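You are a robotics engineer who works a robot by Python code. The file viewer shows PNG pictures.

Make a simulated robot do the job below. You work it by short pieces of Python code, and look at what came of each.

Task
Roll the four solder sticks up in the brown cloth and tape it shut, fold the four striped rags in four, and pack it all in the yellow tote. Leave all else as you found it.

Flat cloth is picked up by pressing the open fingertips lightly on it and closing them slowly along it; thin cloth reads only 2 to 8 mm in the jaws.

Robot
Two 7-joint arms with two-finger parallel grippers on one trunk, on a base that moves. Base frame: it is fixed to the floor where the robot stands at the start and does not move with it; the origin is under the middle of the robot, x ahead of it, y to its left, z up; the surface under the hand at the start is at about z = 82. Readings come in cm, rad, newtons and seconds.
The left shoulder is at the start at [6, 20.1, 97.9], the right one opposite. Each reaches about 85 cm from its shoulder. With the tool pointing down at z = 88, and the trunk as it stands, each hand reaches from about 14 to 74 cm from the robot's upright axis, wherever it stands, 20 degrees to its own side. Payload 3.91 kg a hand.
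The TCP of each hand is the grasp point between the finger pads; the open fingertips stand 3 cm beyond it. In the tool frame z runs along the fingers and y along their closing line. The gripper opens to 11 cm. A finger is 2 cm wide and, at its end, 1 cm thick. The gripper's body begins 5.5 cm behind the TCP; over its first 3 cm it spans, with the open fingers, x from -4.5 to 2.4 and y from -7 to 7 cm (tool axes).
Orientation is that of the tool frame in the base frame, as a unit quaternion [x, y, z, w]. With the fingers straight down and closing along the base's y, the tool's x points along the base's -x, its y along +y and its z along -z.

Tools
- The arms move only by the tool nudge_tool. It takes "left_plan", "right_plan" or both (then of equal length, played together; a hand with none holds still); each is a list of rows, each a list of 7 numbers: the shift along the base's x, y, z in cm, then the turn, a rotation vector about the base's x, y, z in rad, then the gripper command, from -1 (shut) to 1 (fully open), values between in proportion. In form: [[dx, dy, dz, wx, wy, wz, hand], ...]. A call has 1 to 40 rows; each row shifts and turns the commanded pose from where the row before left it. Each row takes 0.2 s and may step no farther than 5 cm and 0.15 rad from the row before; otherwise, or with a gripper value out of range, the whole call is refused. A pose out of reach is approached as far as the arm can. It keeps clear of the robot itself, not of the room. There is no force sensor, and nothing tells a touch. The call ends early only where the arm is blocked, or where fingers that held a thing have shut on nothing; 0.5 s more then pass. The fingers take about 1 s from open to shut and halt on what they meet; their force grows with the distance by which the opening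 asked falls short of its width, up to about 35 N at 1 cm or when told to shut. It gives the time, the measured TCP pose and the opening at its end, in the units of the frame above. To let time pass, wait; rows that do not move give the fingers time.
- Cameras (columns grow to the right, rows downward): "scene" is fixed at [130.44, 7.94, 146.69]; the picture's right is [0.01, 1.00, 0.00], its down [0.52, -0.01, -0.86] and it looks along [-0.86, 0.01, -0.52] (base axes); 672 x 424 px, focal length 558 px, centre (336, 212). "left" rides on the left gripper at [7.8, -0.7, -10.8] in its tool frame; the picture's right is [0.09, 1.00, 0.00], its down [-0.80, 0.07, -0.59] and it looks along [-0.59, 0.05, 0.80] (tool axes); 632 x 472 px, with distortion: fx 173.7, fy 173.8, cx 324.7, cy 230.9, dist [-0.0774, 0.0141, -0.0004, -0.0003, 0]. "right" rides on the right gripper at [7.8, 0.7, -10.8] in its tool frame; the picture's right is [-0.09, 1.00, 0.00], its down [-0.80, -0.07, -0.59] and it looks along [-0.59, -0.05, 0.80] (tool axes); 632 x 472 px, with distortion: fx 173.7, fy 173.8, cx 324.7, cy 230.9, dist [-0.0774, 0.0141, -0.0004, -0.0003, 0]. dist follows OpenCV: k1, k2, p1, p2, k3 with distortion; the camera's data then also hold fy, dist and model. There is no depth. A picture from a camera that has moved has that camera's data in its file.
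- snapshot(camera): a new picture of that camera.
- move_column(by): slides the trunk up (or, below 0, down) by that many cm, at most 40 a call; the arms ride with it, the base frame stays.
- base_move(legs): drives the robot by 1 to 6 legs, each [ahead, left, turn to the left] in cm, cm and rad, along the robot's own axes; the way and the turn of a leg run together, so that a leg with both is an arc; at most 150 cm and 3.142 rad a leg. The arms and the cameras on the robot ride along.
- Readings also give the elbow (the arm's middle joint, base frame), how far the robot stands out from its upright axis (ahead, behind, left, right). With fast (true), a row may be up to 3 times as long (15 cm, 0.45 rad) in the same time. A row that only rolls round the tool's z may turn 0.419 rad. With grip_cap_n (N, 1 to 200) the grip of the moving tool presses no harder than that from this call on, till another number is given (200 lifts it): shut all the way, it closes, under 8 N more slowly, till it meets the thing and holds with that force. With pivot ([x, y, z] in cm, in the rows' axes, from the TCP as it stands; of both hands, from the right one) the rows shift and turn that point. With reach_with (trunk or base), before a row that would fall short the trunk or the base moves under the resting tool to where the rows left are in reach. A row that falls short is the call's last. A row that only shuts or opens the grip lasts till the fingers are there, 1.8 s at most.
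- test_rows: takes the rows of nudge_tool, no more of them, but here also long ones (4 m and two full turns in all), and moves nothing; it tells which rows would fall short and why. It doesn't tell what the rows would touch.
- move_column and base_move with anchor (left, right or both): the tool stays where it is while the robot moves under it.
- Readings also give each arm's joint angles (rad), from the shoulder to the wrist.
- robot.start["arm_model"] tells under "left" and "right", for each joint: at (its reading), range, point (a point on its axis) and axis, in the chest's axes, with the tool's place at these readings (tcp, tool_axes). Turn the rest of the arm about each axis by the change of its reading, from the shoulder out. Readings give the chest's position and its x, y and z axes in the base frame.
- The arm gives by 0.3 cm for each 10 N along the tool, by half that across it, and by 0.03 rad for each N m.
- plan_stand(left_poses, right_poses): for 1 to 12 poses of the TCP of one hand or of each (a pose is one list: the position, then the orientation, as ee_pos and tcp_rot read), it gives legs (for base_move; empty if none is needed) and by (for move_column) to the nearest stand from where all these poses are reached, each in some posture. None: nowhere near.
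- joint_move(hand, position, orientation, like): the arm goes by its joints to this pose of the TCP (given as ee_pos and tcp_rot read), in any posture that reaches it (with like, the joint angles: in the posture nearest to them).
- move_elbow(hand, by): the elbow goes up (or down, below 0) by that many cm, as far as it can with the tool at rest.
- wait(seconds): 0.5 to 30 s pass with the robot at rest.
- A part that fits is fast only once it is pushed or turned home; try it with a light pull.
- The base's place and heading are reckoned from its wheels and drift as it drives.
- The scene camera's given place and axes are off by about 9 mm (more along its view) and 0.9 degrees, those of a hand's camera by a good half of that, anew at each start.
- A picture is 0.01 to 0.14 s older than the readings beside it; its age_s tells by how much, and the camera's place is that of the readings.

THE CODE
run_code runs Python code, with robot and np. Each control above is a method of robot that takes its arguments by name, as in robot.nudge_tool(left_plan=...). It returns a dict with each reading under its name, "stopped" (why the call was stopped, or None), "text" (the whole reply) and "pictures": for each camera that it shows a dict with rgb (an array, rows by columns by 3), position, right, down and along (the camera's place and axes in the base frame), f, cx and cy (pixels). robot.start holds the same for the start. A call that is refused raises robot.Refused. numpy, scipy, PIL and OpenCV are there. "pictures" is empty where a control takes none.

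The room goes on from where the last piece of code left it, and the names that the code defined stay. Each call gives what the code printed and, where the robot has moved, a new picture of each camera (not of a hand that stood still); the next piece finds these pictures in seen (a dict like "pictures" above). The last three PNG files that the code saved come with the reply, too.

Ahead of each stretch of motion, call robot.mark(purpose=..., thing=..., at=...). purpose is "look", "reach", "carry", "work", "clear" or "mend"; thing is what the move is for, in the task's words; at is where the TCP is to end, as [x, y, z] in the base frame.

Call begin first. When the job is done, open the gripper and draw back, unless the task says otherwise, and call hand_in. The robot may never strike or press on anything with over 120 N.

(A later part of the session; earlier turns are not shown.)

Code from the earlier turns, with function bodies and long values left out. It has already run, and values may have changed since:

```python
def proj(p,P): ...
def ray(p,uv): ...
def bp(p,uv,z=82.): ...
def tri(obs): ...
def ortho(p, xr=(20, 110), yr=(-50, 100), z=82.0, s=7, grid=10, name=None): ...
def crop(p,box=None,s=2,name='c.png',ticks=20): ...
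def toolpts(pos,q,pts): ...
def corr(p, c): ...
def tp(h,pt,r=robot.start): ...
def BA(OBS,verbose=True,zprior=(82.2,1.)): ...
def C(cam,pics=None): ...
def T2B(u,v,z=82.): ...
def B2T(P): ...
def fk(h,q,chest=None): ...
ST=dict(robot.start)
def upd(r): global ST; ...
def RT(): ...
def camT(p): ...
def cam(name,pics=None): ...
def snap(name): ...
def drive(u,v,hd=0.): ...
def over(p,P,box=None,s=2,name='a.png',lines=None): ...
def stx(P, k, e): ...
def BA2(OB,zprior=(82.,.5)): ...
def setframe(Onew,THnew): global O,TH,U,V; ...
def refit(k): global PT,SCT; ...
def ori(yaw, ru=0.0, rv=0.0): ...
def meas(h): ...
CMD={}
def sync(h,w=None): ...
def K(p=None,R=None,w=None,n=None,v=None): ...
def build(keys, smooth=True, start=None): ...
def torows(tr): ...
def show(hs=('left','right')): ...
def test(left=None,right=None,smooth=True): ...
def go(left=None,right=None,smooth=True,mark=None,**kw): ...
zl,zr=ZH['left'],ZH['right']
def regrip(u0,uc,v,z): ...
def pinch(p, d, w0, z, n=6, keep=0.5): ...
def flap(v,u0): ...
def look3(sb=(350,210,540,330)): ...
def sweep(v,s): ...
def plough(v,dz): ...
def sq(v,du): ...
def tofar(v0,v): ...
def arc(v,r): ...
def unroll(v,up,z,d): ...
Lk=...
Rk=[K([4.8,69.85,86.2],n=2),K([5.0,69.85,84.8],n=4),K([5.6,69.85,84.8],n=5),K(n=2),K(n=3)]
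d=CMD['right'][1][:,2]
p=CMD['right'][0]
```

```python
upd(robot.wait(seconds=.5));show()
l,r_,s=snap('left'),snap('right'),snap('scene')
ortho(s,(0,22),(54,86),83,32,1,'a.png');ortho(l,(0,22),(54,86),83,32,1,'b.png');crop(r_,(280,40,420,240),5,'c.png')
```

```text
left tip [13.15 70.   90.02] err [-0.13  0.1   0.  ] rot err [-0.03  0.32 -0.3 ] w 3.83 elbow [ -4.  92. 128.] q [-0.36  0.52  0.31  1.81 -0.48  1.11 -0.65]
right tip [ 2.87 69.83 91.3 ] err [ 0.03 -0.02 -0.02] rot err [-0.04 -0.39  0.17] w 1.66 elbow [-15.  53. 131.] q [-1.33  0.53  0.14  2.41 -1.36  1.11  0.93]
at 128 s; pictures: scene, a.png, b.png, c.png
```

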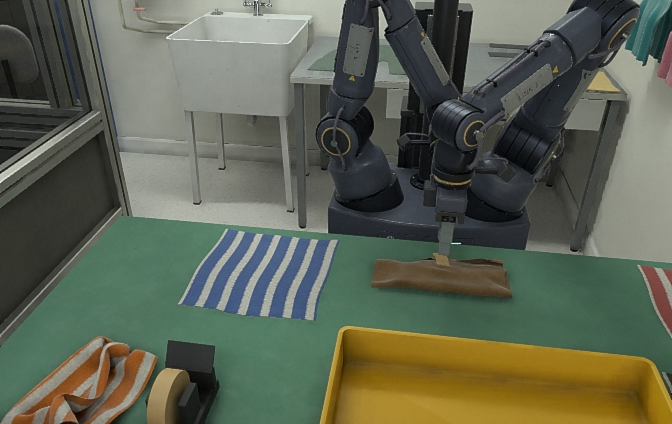

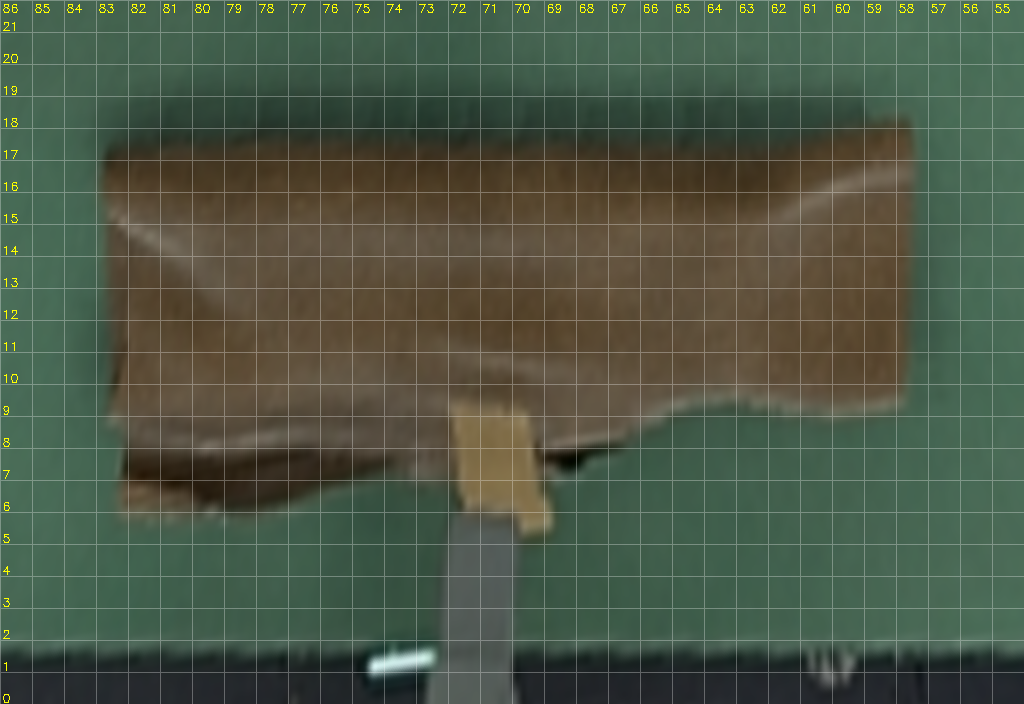

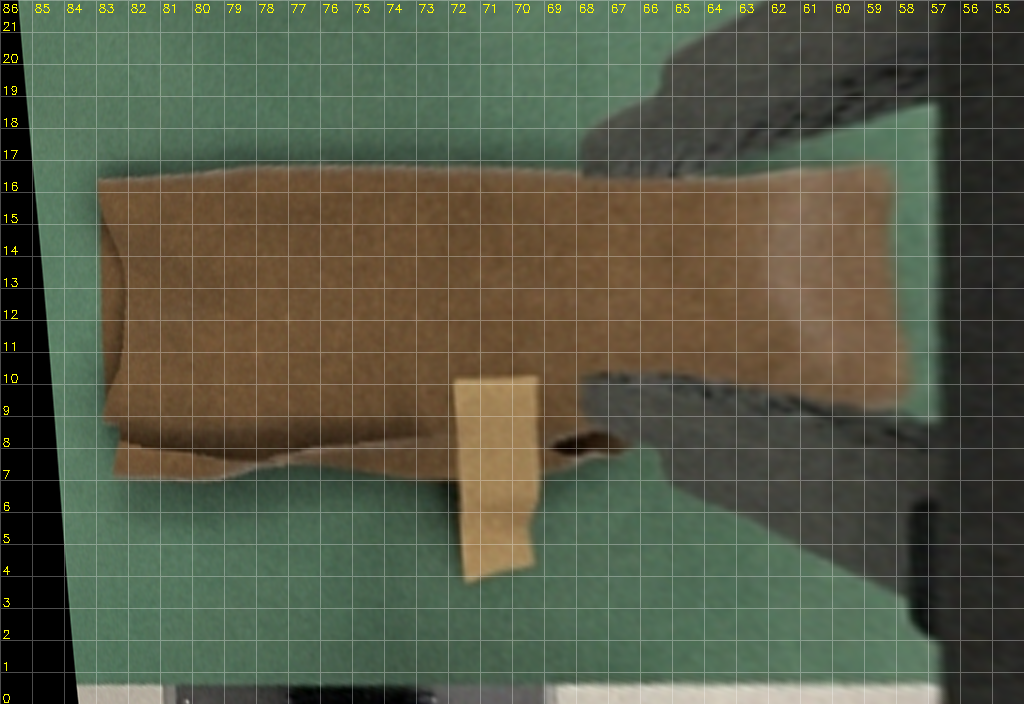

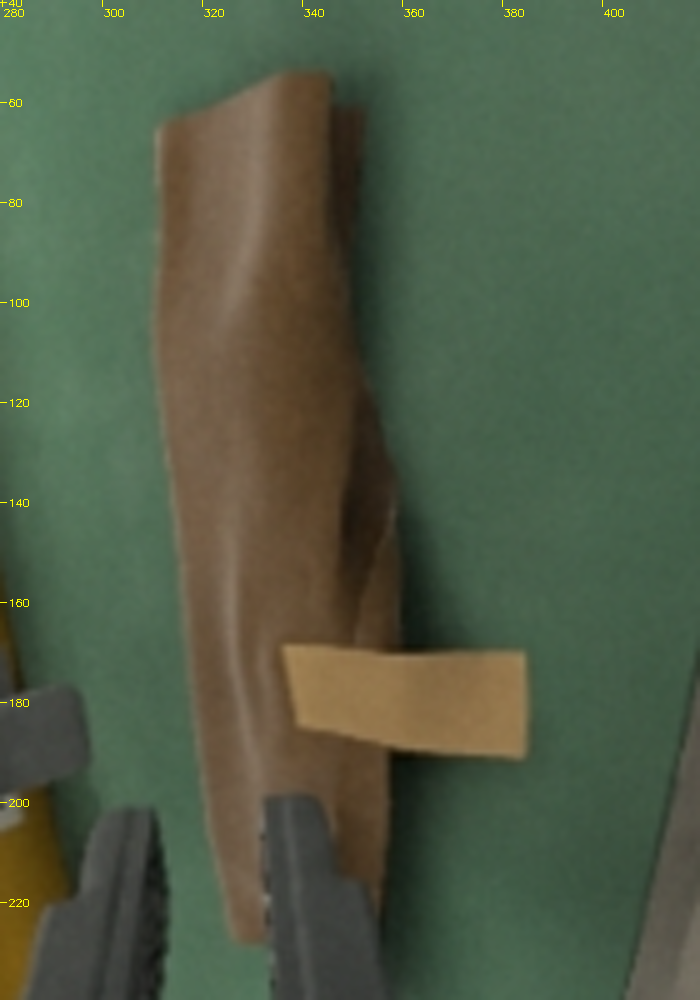

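```python
print('tape far R',tri([(l,(298.5,183)),(r_,(336,168.5)),(s,(436.5,264.5))]))
print('tape far L',tri([(l,(298.5,162)),(r_,(339,184)),(s,(448.5,265))]))
print('tape tip R',tri([(l,(251,179)),(r_,(384.5,170)),(s,(432.3,252.3))]))
print('tape tip L',tri([(l,(244,161)),(r_,(384,191))]))
print('left end fold',tri([(l,(264.5,31.5)),(s,(503,262))]))
print('right end top',tri([(r_,(345,54)),(s,(375.5,259))]))
crop(l,(230,20,330,220),5,'a.png');crop(r_,(300,40,400,240),5,'b.png');crop(s,(365,245,520,300),7,'c.png')
```

```text
tape far R (array([10.39, 69.49, 83.79]), [array([1.1, 1. ]), array([1. , 0.3]), array([ 0.3, -0.4])])
tape far L (array([10.23, 71.78, 83.63]), [array([0.1, 1.7]), array([0.3, 0.8]), array([0.3, 0.3])])
tape tip R (array([ 3.92, 68.83, 81.94]), [array([0.3, 0.8]), array([0.3, 0.8]), array([0. , 0.1])])
tape tip L (array([ 3.5 , 71.16, 82.19]), [array([0.5, 0.6]), array([0.2, 0.6])])
left end fold (array([ 7.3 , 82.26, 83.5 ]), [array([0. , 0.6]), array([ 0.2, -0. ])])
right end top (array([ 9.29, 57.75, 82.85]), [array([-0.1, -1. ]), array([0.4, 0.1])])
at 128 s; pictures: a.png, b.png, c.png
```

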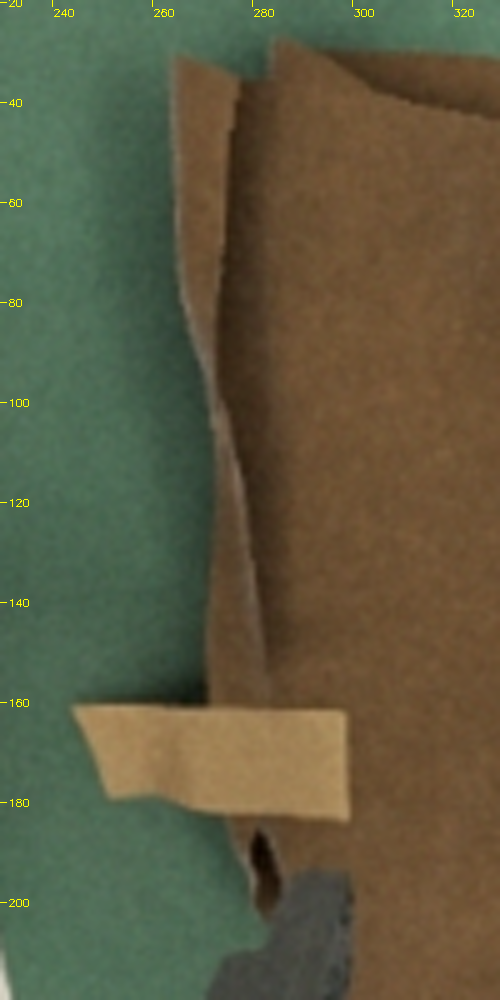

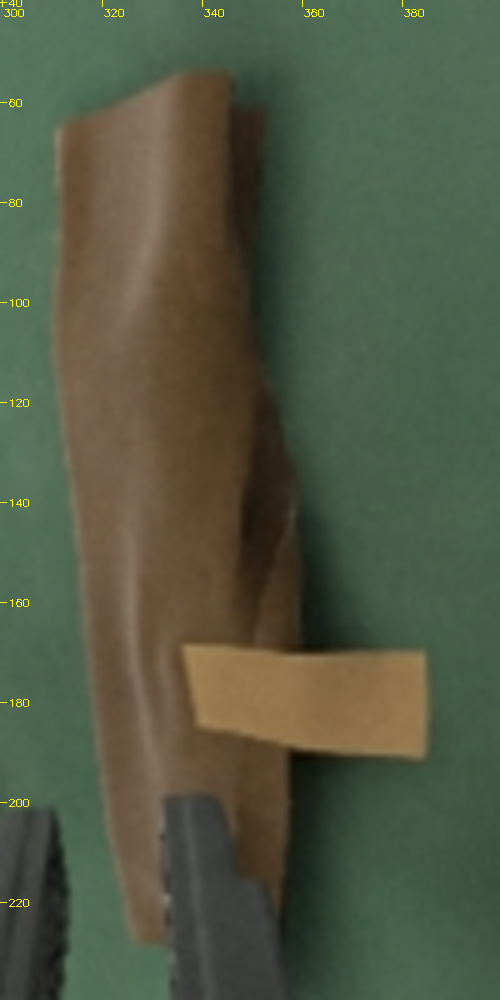

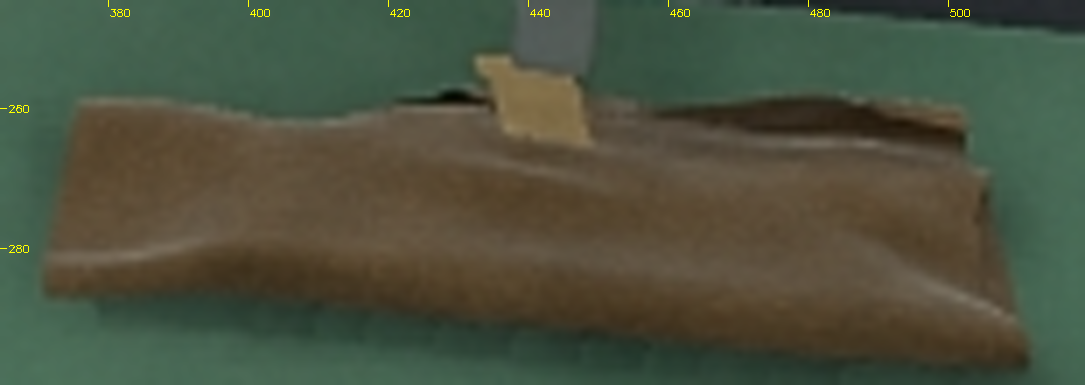

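```python
Lk=[K([9.5,73.5,88],w=3,n=3),K([7.5,75,85],w=2.2,n=3),K([7.5,75,82.7],n=3)]
Rk=[K([2.5,64,91],ori(90,0,-50),3.3,n=3),K([2,60,90],ori(90,0,-45),n=3),K(n=3)]
if test(Lk,Rk):
    go(Lk,Rk,mark=('mend','brown cloth','left'),grip_cap_n=200);show()
    go([K([7.85,75,82.7],w=0,n=4),K(n=2)],smooth=False);show(['left'])
    crop(snap('left'),(220,60,440,275),4.5,'a.png');crop(snap('right'),(240,110,420,275),5,'b.png');crop(snap('scene'),(350,210,540,330),5,'c.png')
```

```text
9 rows: every row is in reach
left tip [ 7.37 75.06 83.27] err [-0.13  0.06  0.57] rot err [-0.14 -0.34 -0.05] w 2.12 elbow [ -5.  94. 128.] q [-0.3   0.45  0.25  2.16 -0.57  0.82 -0.58]
right tip [ 2.09 60.01 90.  ] err [0.09 0.01 0.  ] rot err [-0.3  -0.33  0.18] w 3.26 elbow [-17.  41. 131.] q [-1.16  0.16  0.11  2.66 -1.28  0.92  0.68]
left tip [ 7.73 75.07 82.72] err [-0.12  0.07  0.02] rot err [-0.01  0.16  0.02] w 0.16 elbow [ -5.  94. 128.] q [-0.3   0.47  0.24  2.15 -0.58  0.81 -0.58]
at 133 s; pictures: scene, right, left, a.png, b.png, c.png
```

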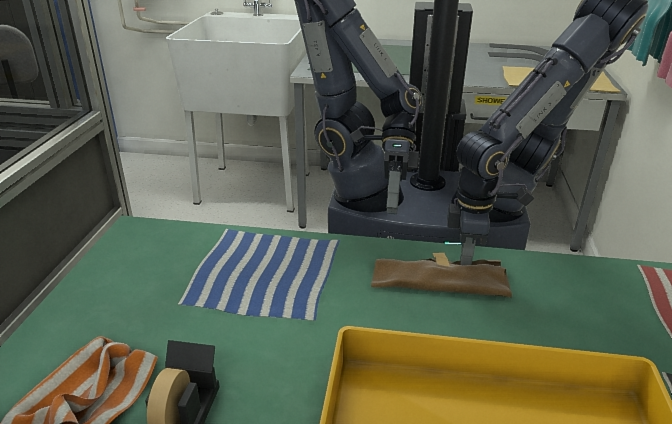

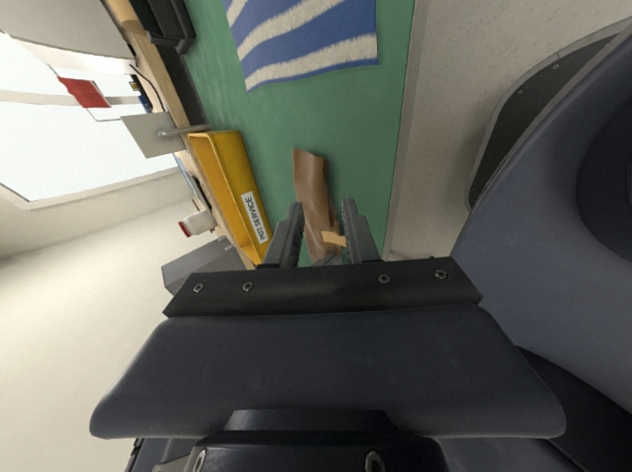

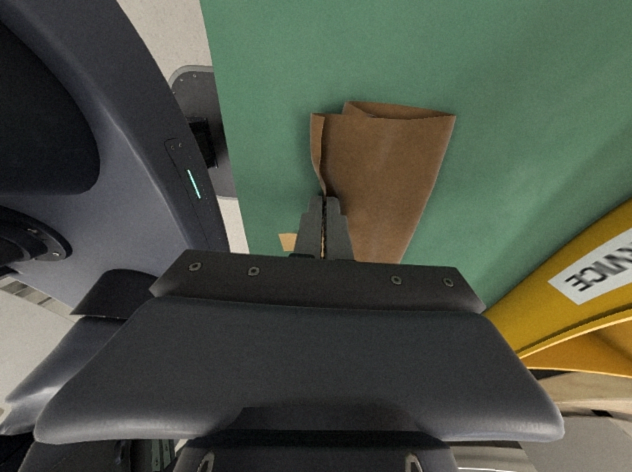

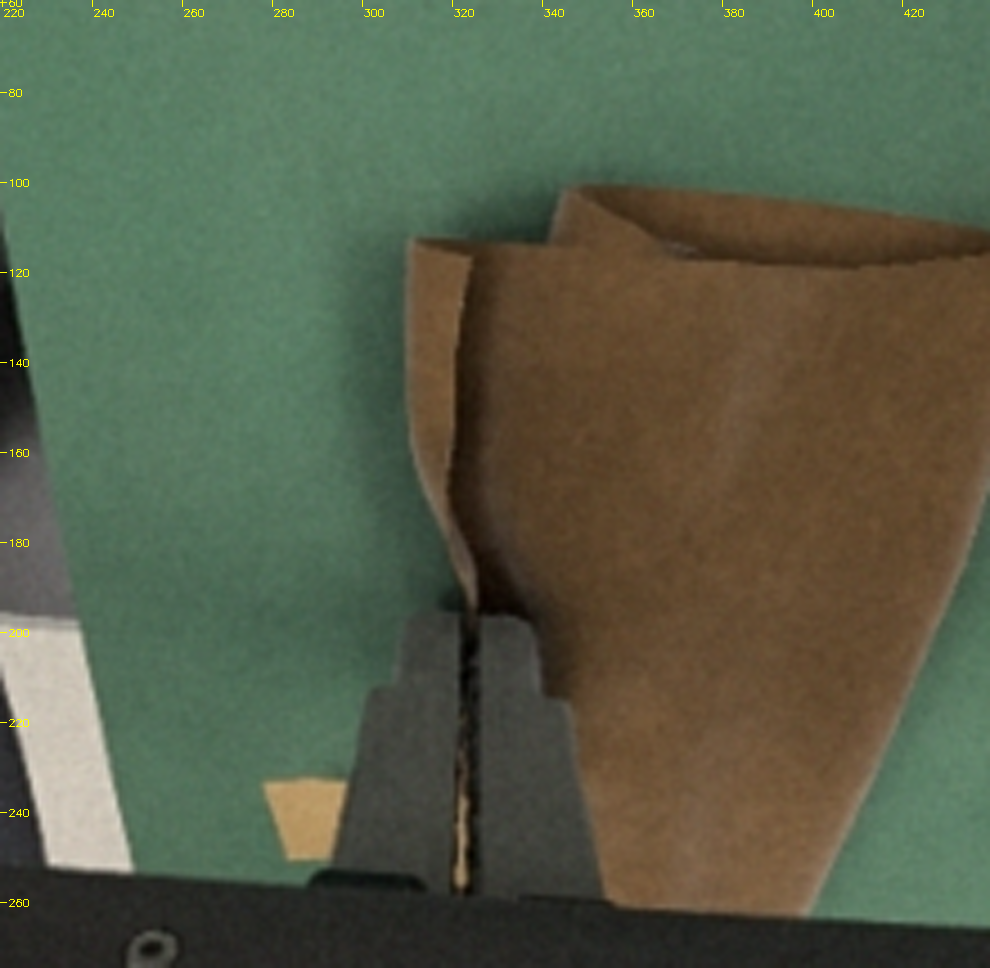

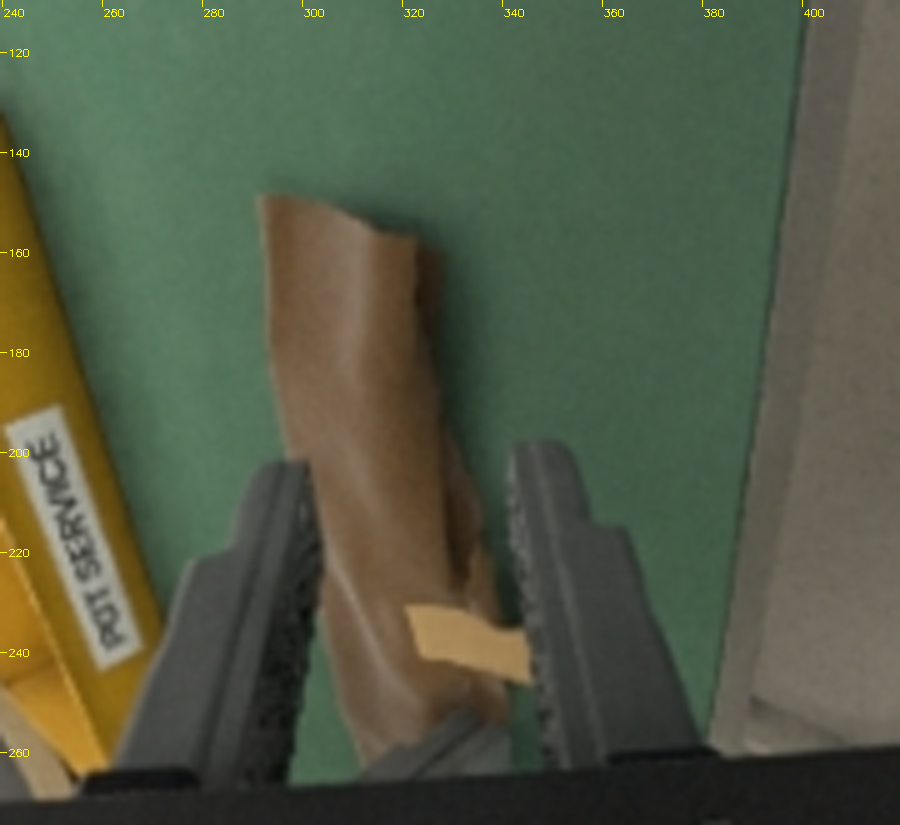

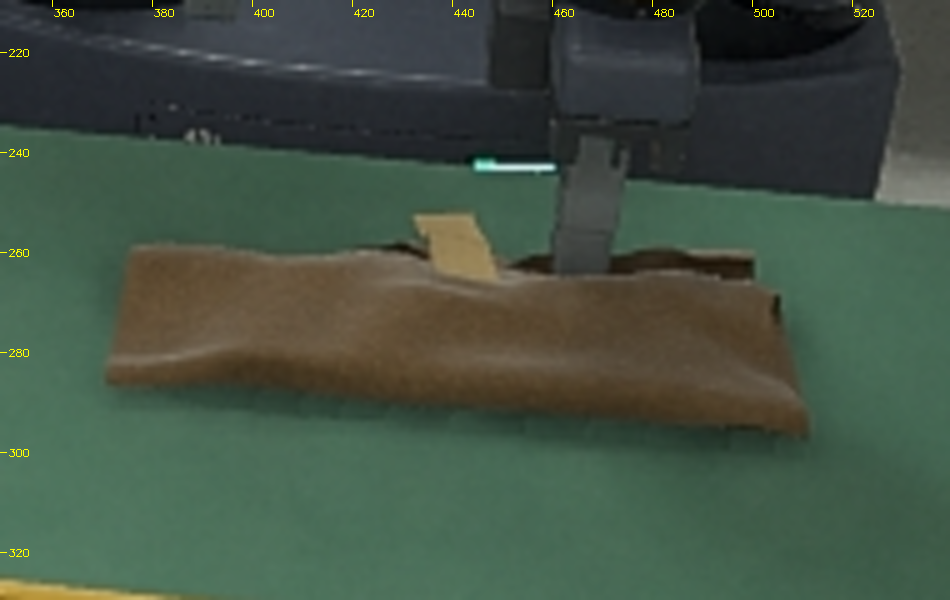

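```python
go([K([7.0,75,84.0],n=3),K([3.8,74.6,84.1],n=8)],mark=('work','brown cloth'));show(['left'])
def look4(hs=('left',),z=83,xr=(-3,21),yr=(54,86)):
    ortho(snap('scene'),xr,yr,z,30,1,'a.png')
    for h,n in zip(hs,('b.png','c.png')): crop(snap(h),(200,20,480,275),3.6,n)
look4(('left','right'))
```

```text
left tip [ 3.66 74.61 84.08] err [-0.14  0.01 -0.02] rot err [-0.16 -0.01  0.02] w 0.16 elbow [ -8.  95. 129.] q [-0.36  0.38  0.29  2.25 -0.54  0.82 -0.51]
at 136 s; pictures: scene, left, a.png, b.png, c.png
```

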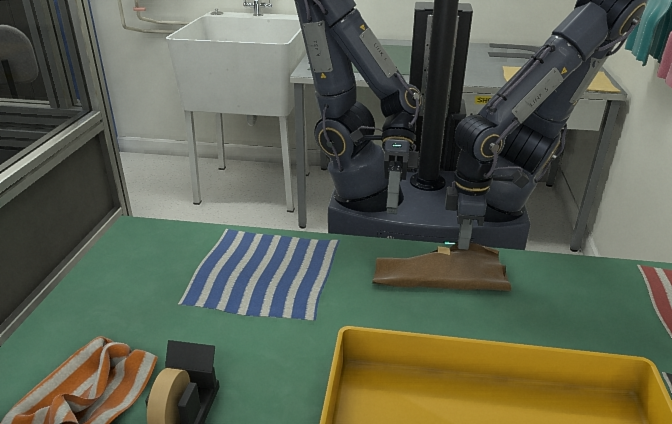

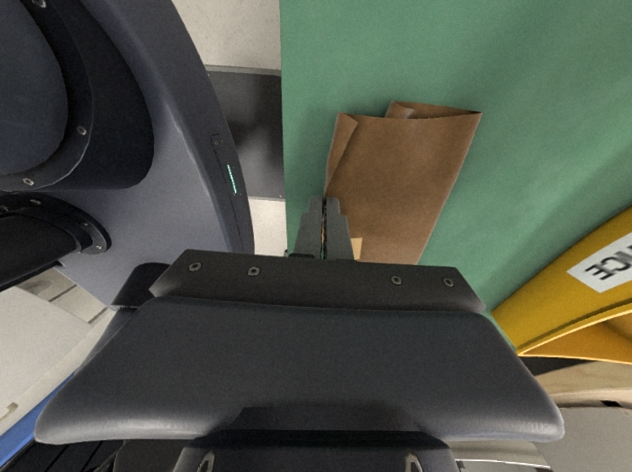

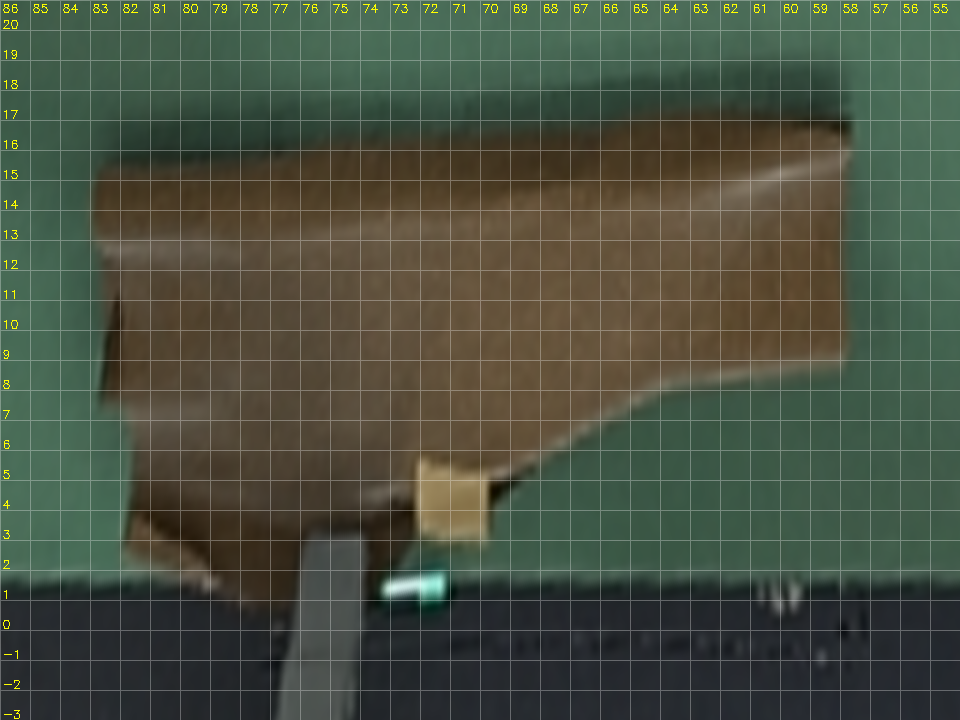

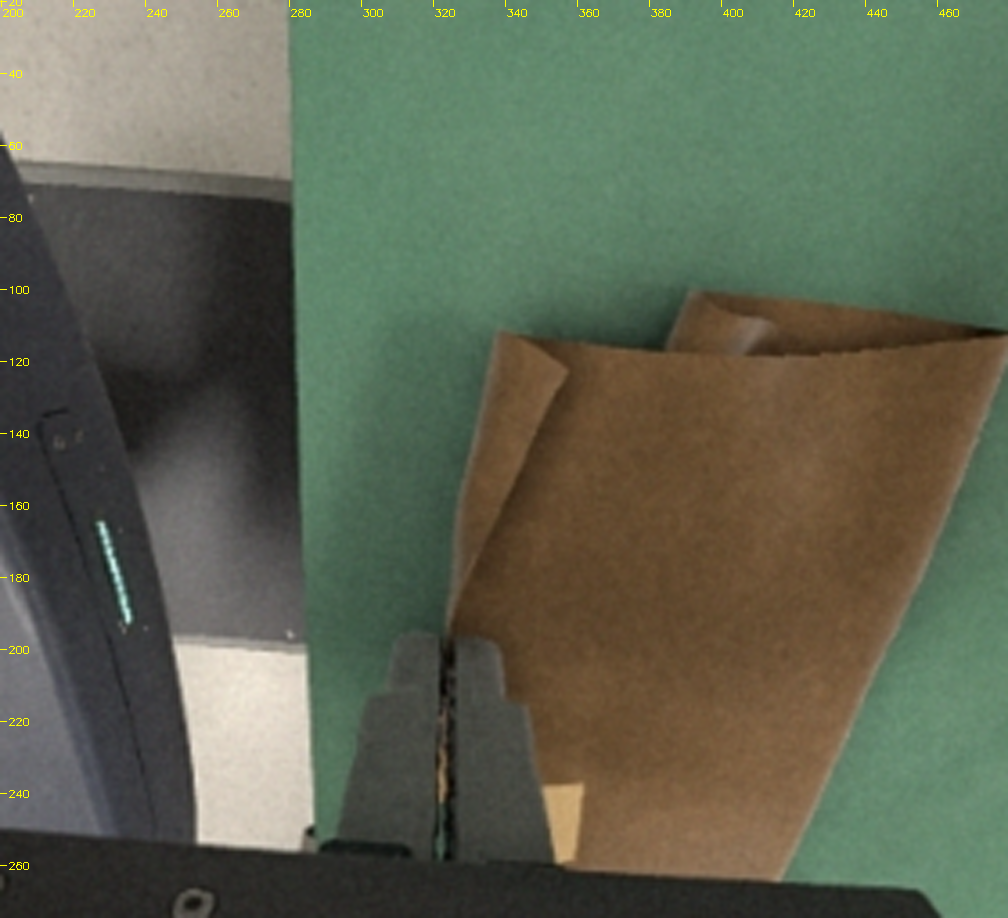

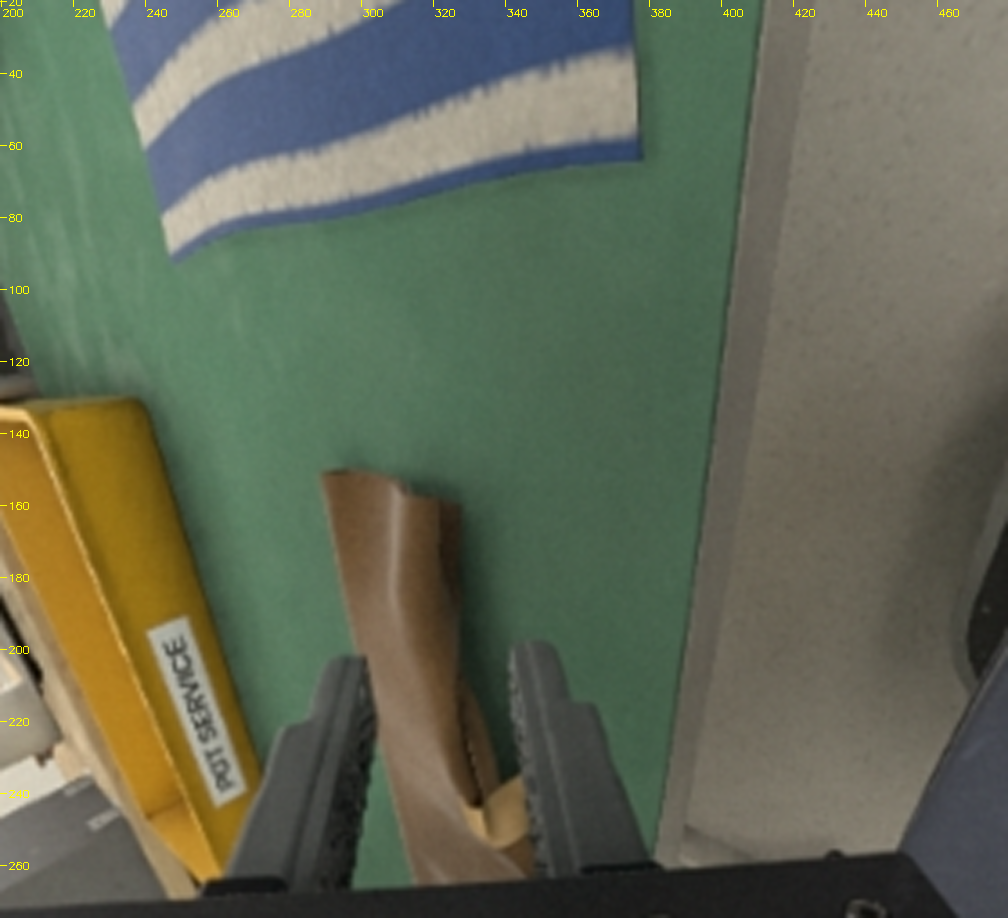

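```python
l,r_,s=snap('left'),snap('right'),snap('scene')
crop(r_,(300,185,370,270),11,'a.png');crop(s,(410,225,490,280),12,'b.png');crop(l,(290,200,390,270),9,'c.png')
print(tri([(l,(361.5,237)),(s,(449.5,254.5))]))
```

```text
(array([ 7.66, 71.92, 84.36]), [array([-0.1,  0.2]), array([0.1, 0.1])])
at 136 s; pictures: a.png, b.png, c.png
```

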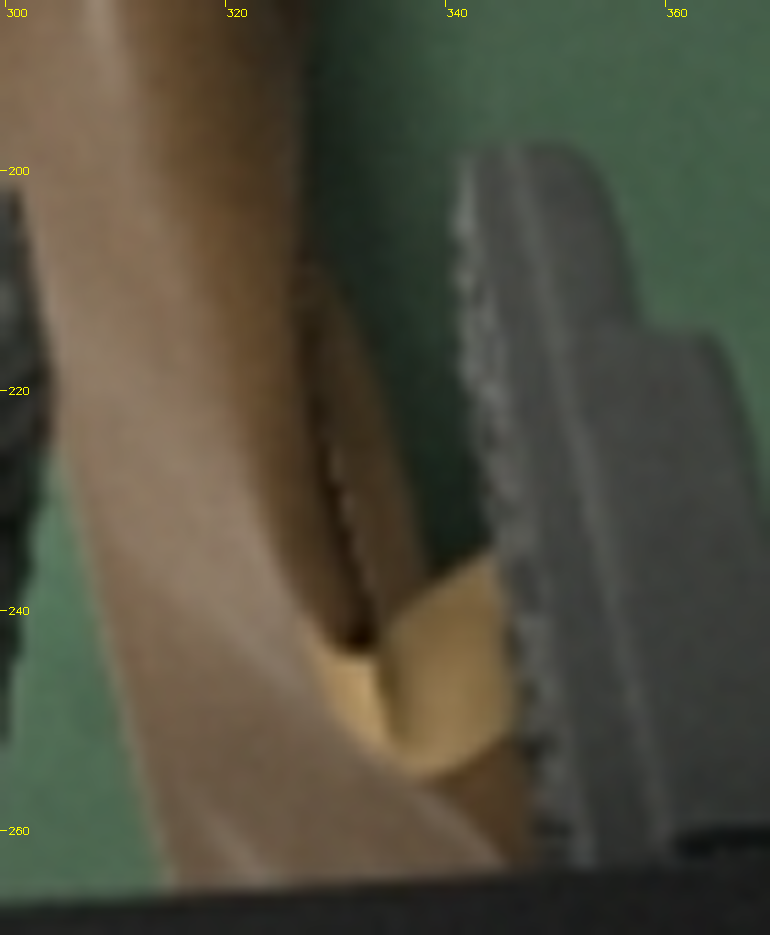

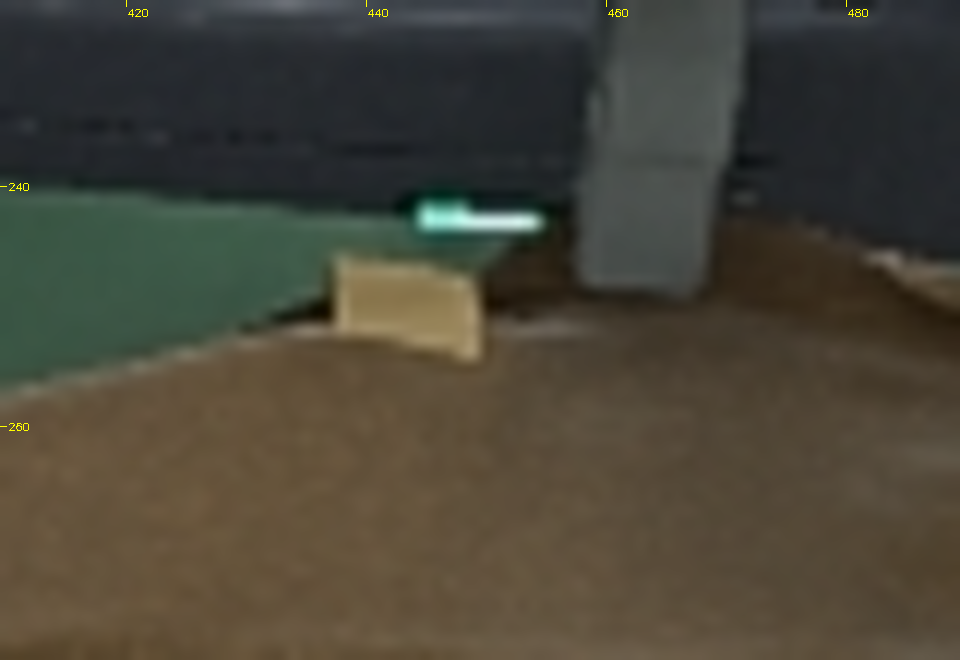

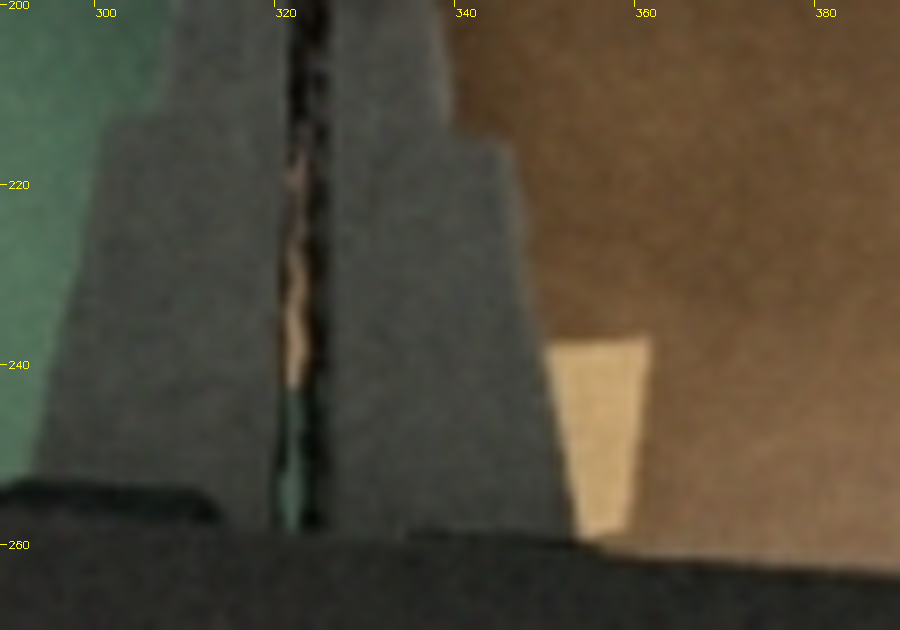

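```python
go([K([4.6,74.8,86.5],n=3),K([5.8,75.0,88.8],n=4)],mark=('mend','tape'));show(['left'])
r_=snap('right');crop(r_,(260,120,400,275),6.2,'a.png');crop(snap('scene'),(350,200,540,320),5,'b.png');crop(snap('left'),(200,20,480,275),3.6,'c.png')
```

```text
left tip [ 5.63 75.07 88.77] err [-0.17  0.07 -0.03] rot err [-0.01  0.16  0.02] w 0.16 elbow [-10.  96. 129.] q [-0.32  0.3   0.32  2.13 -0.45  0.99 -0.64]
at 138 s; pictures: scene, left, a.png, b.png, c.png
```

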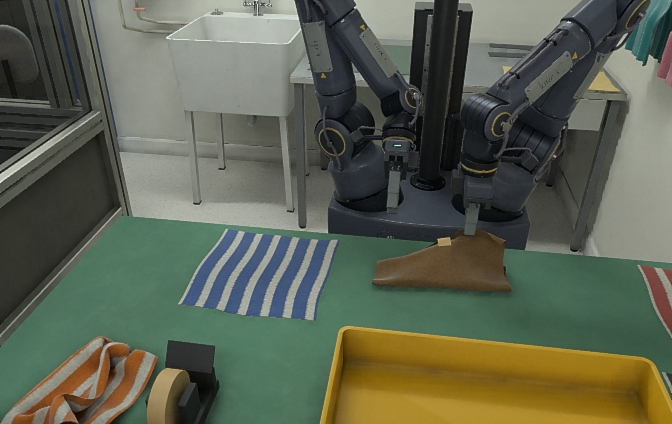

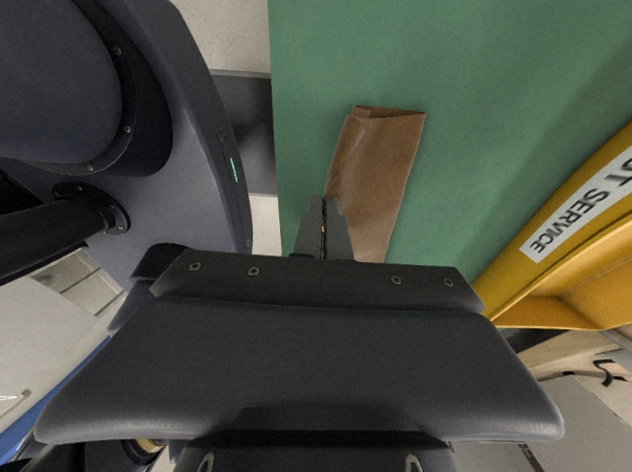

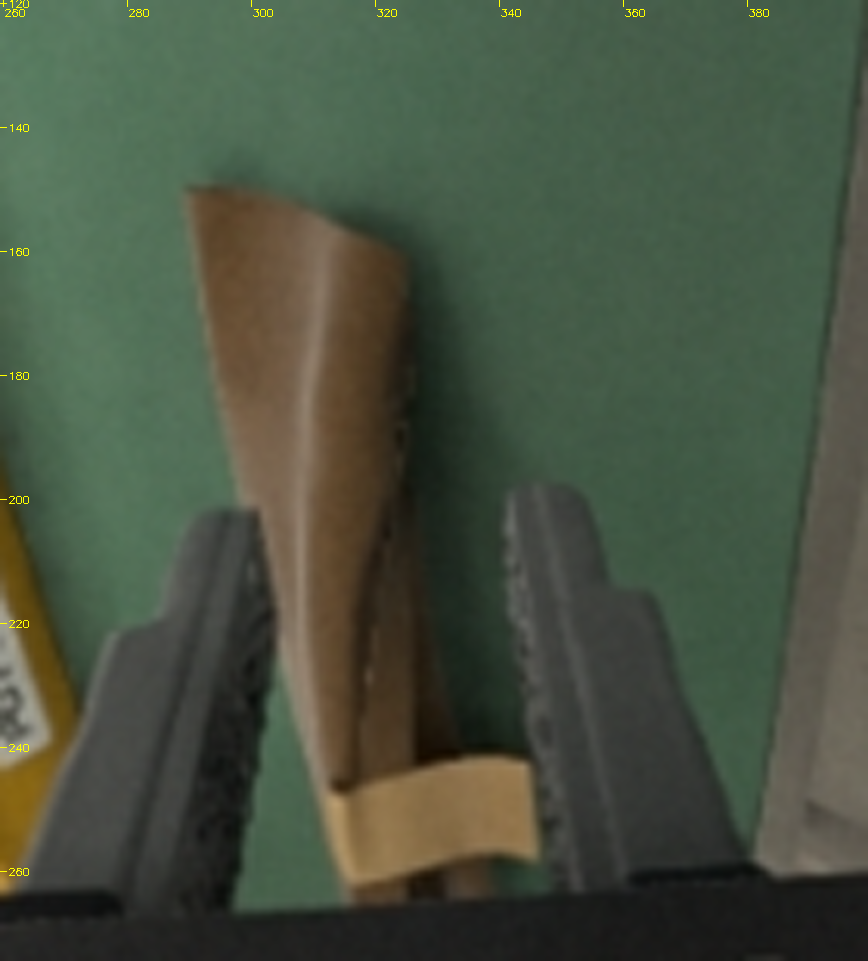

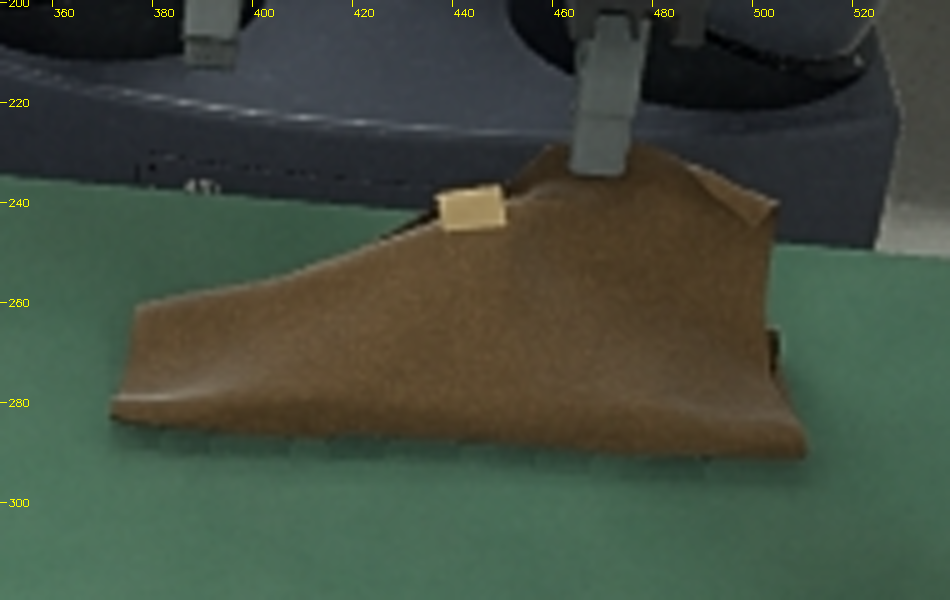

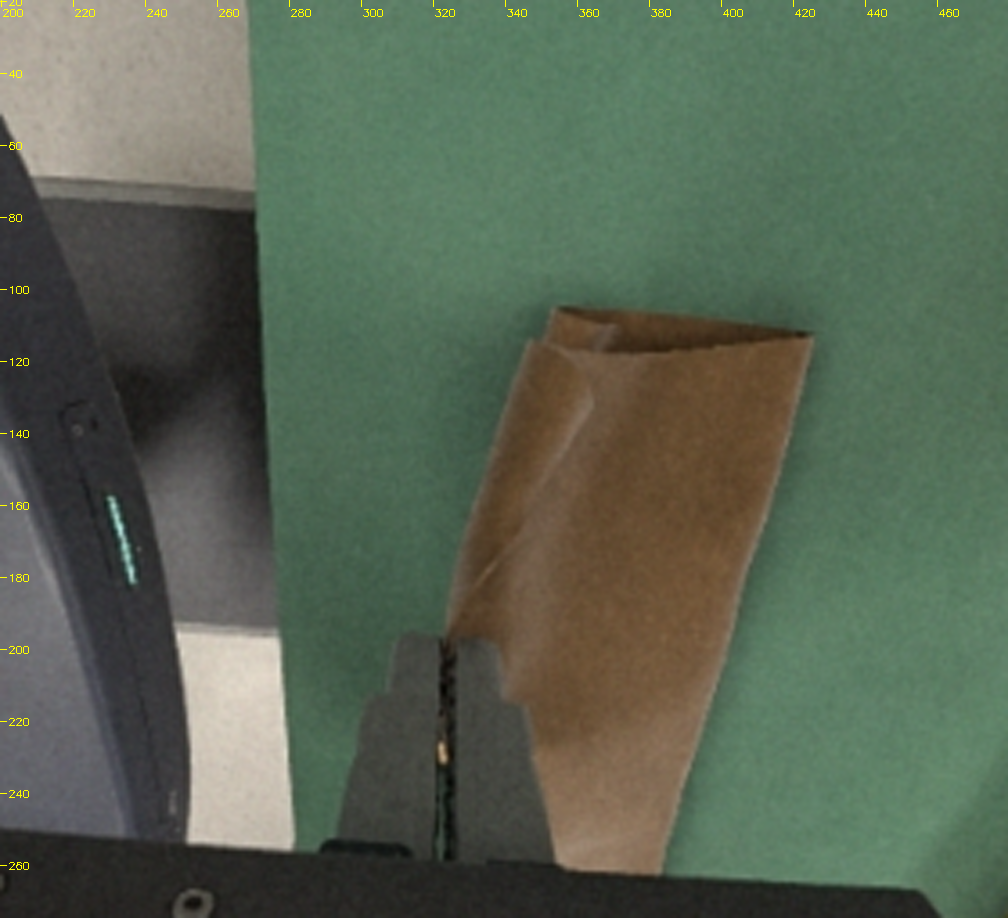

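```python
Lk=[K([7.3,75.3,90.7],n=3),K([9.3,75.6,92.2],n=3)]
Rk=[K([1,63,89.5],n=3),K([0.5,66,89],ori(90,0,-50),2.6,n=3)]
if test(Lk,Rk):
    go(Lk,Rk,mark=('mend','tape','left'));show()
    crop(snap('right'),(260,100,400,255),6.2,'a.png');crop(snap('scene'),(350,190,540,310),5,'b.png');crop(snap('left'),(200,20,480,275),3.6,'c.png')
```

```text
6 rows: every row is in reach
left tip [ 9.15 75.73 92.18] err [-0.15  0.13 -0.02] rot err [-0.01  0.16  0.11] w 0.16 elbow [-10.  96. 129.] q [-0.29  0.29  0.31  1.98 -0.42  1.12 -0.74]
right tip [ 0.62 66.03 88.97] err [ 0.12  0.03 -0.03] rot err [-0.02 -0.22 -0.16] w 2.65 elbow [-16.  51. 131.] q [-1.34  0.46  0.15  2.54 -1.3   1.03  0.98]
at 140 s; pictures: scene, right, left, a.png, b.png, c.png
```

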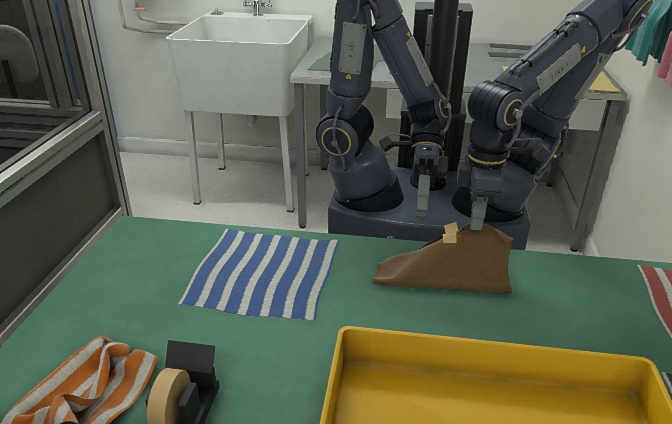

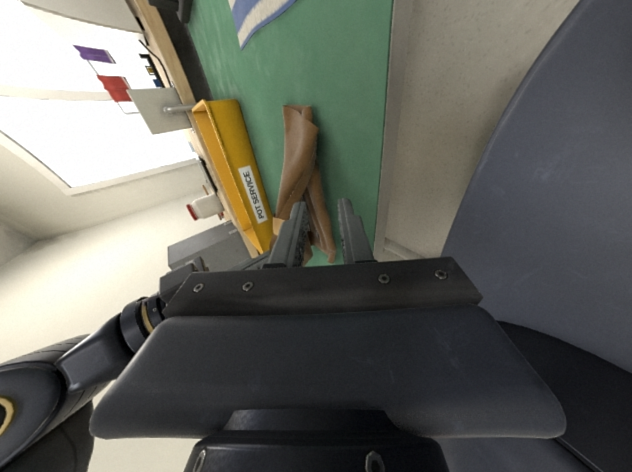

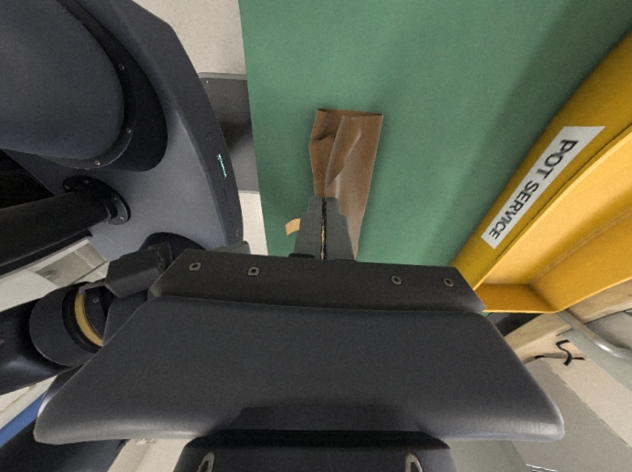

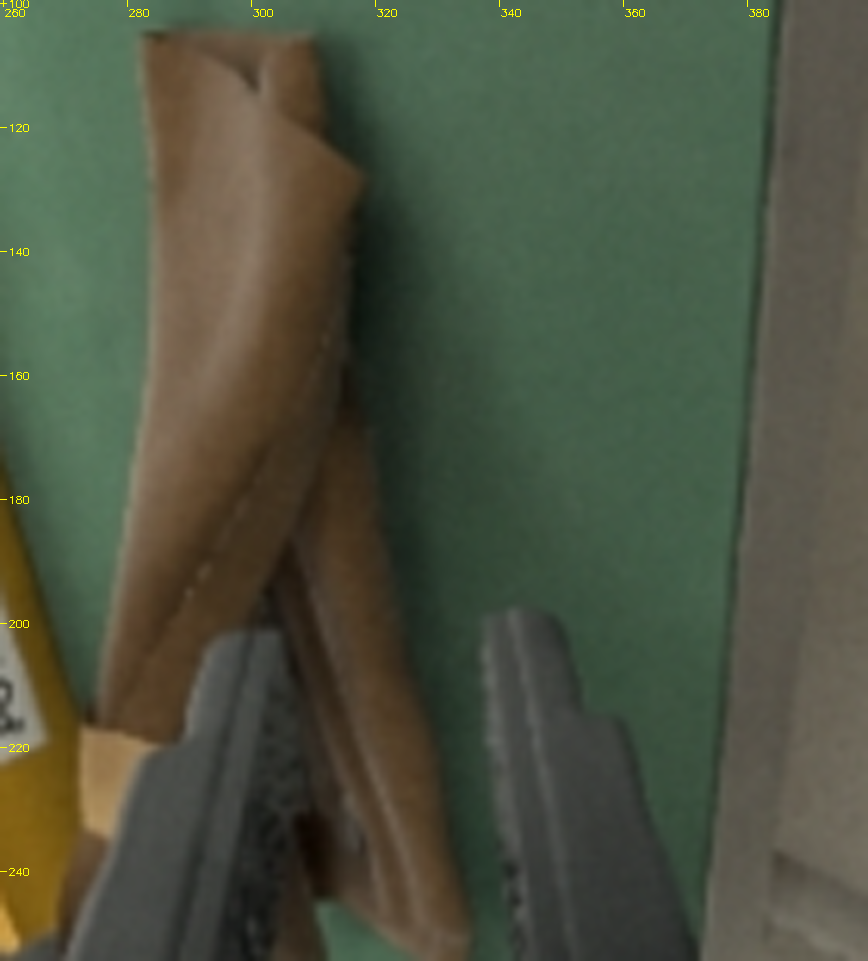

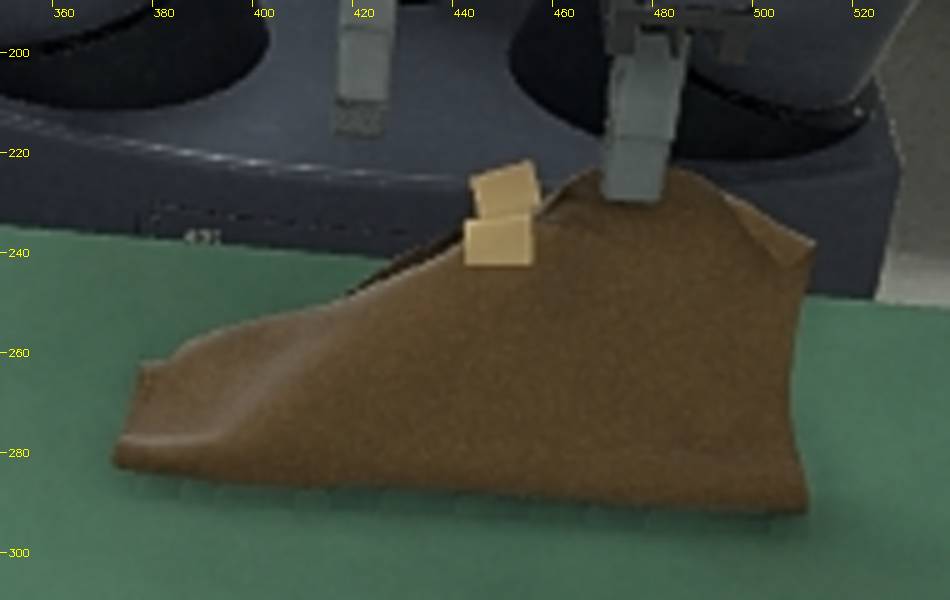

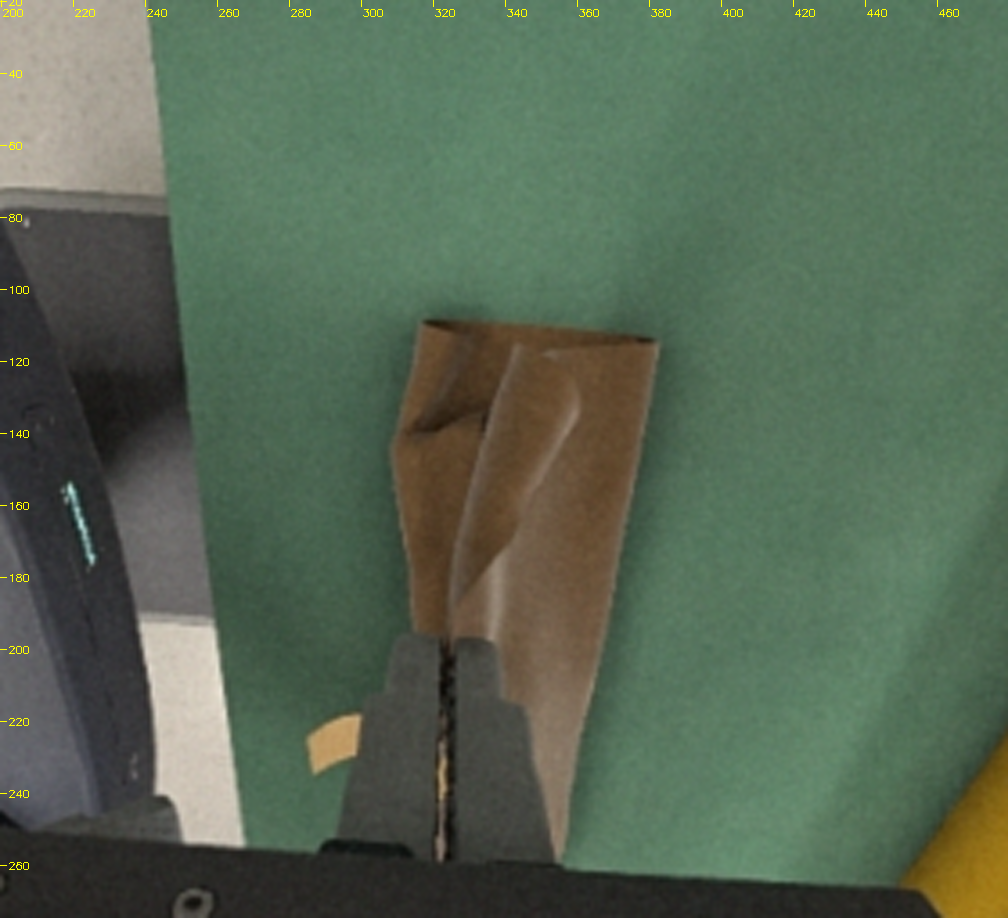

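```python
l,r_,s=snap('left'),snap('right'),snap('scene')
A=tri([(l,(285,224)),(s,(456,221.5))]);B=tri([(l,(286.5,234.5)),(s,(443.6,225))]);print(A,B)
print('far R',tri([(r_,(272.5,216.5)),(s,(442.5,241.5))]))
for uv in((299,218),(292,219.5),(298,230)):
    print(uv,[bp(l,uv,z).round(2).tolist() for z in(86,86.5,87,87.5)])
crop(l,(275,205,315,245),20,'a.png');crop(s,(430,210,470,250),20,'b.png');crop(r_,(262,170,352,262),10,'c.png')
```

```text
(array([ 5.49, 72.52, 90.64]), [array([-0.2,  0.3]), array([0.1, 0.1])]) (array([ 5.36, 70.29, 89.54]), [array([-0.2,  0.3]), array([0.1, 0.1])])
far R (array([11.26, 70.21, 89.87]), [array([ 0.4, -2.5]), array([ 1.6, -1. ])])
(299, 218) [[6.39, 70.48, 86.0], [6.45, 70.8, 86.5], [6.51, 71.12, 87.0], [6.57, 71.44, 87.5]]
(292, 219.5) [[5.46, 70.16, 86.0], [5.54, 70.48, 86.5], [5.63, 70.81, 87.0], [5.71, 71.13, 87.5]]
(298, 230) [[6.27, 68.5, 86.0], [6.33, 68.87, 86.5], [6.39, 69.24, 87.0], [6.46, 69.61, 87.5]]
at 140 s; pictures: a.png, b.png, c.png
```

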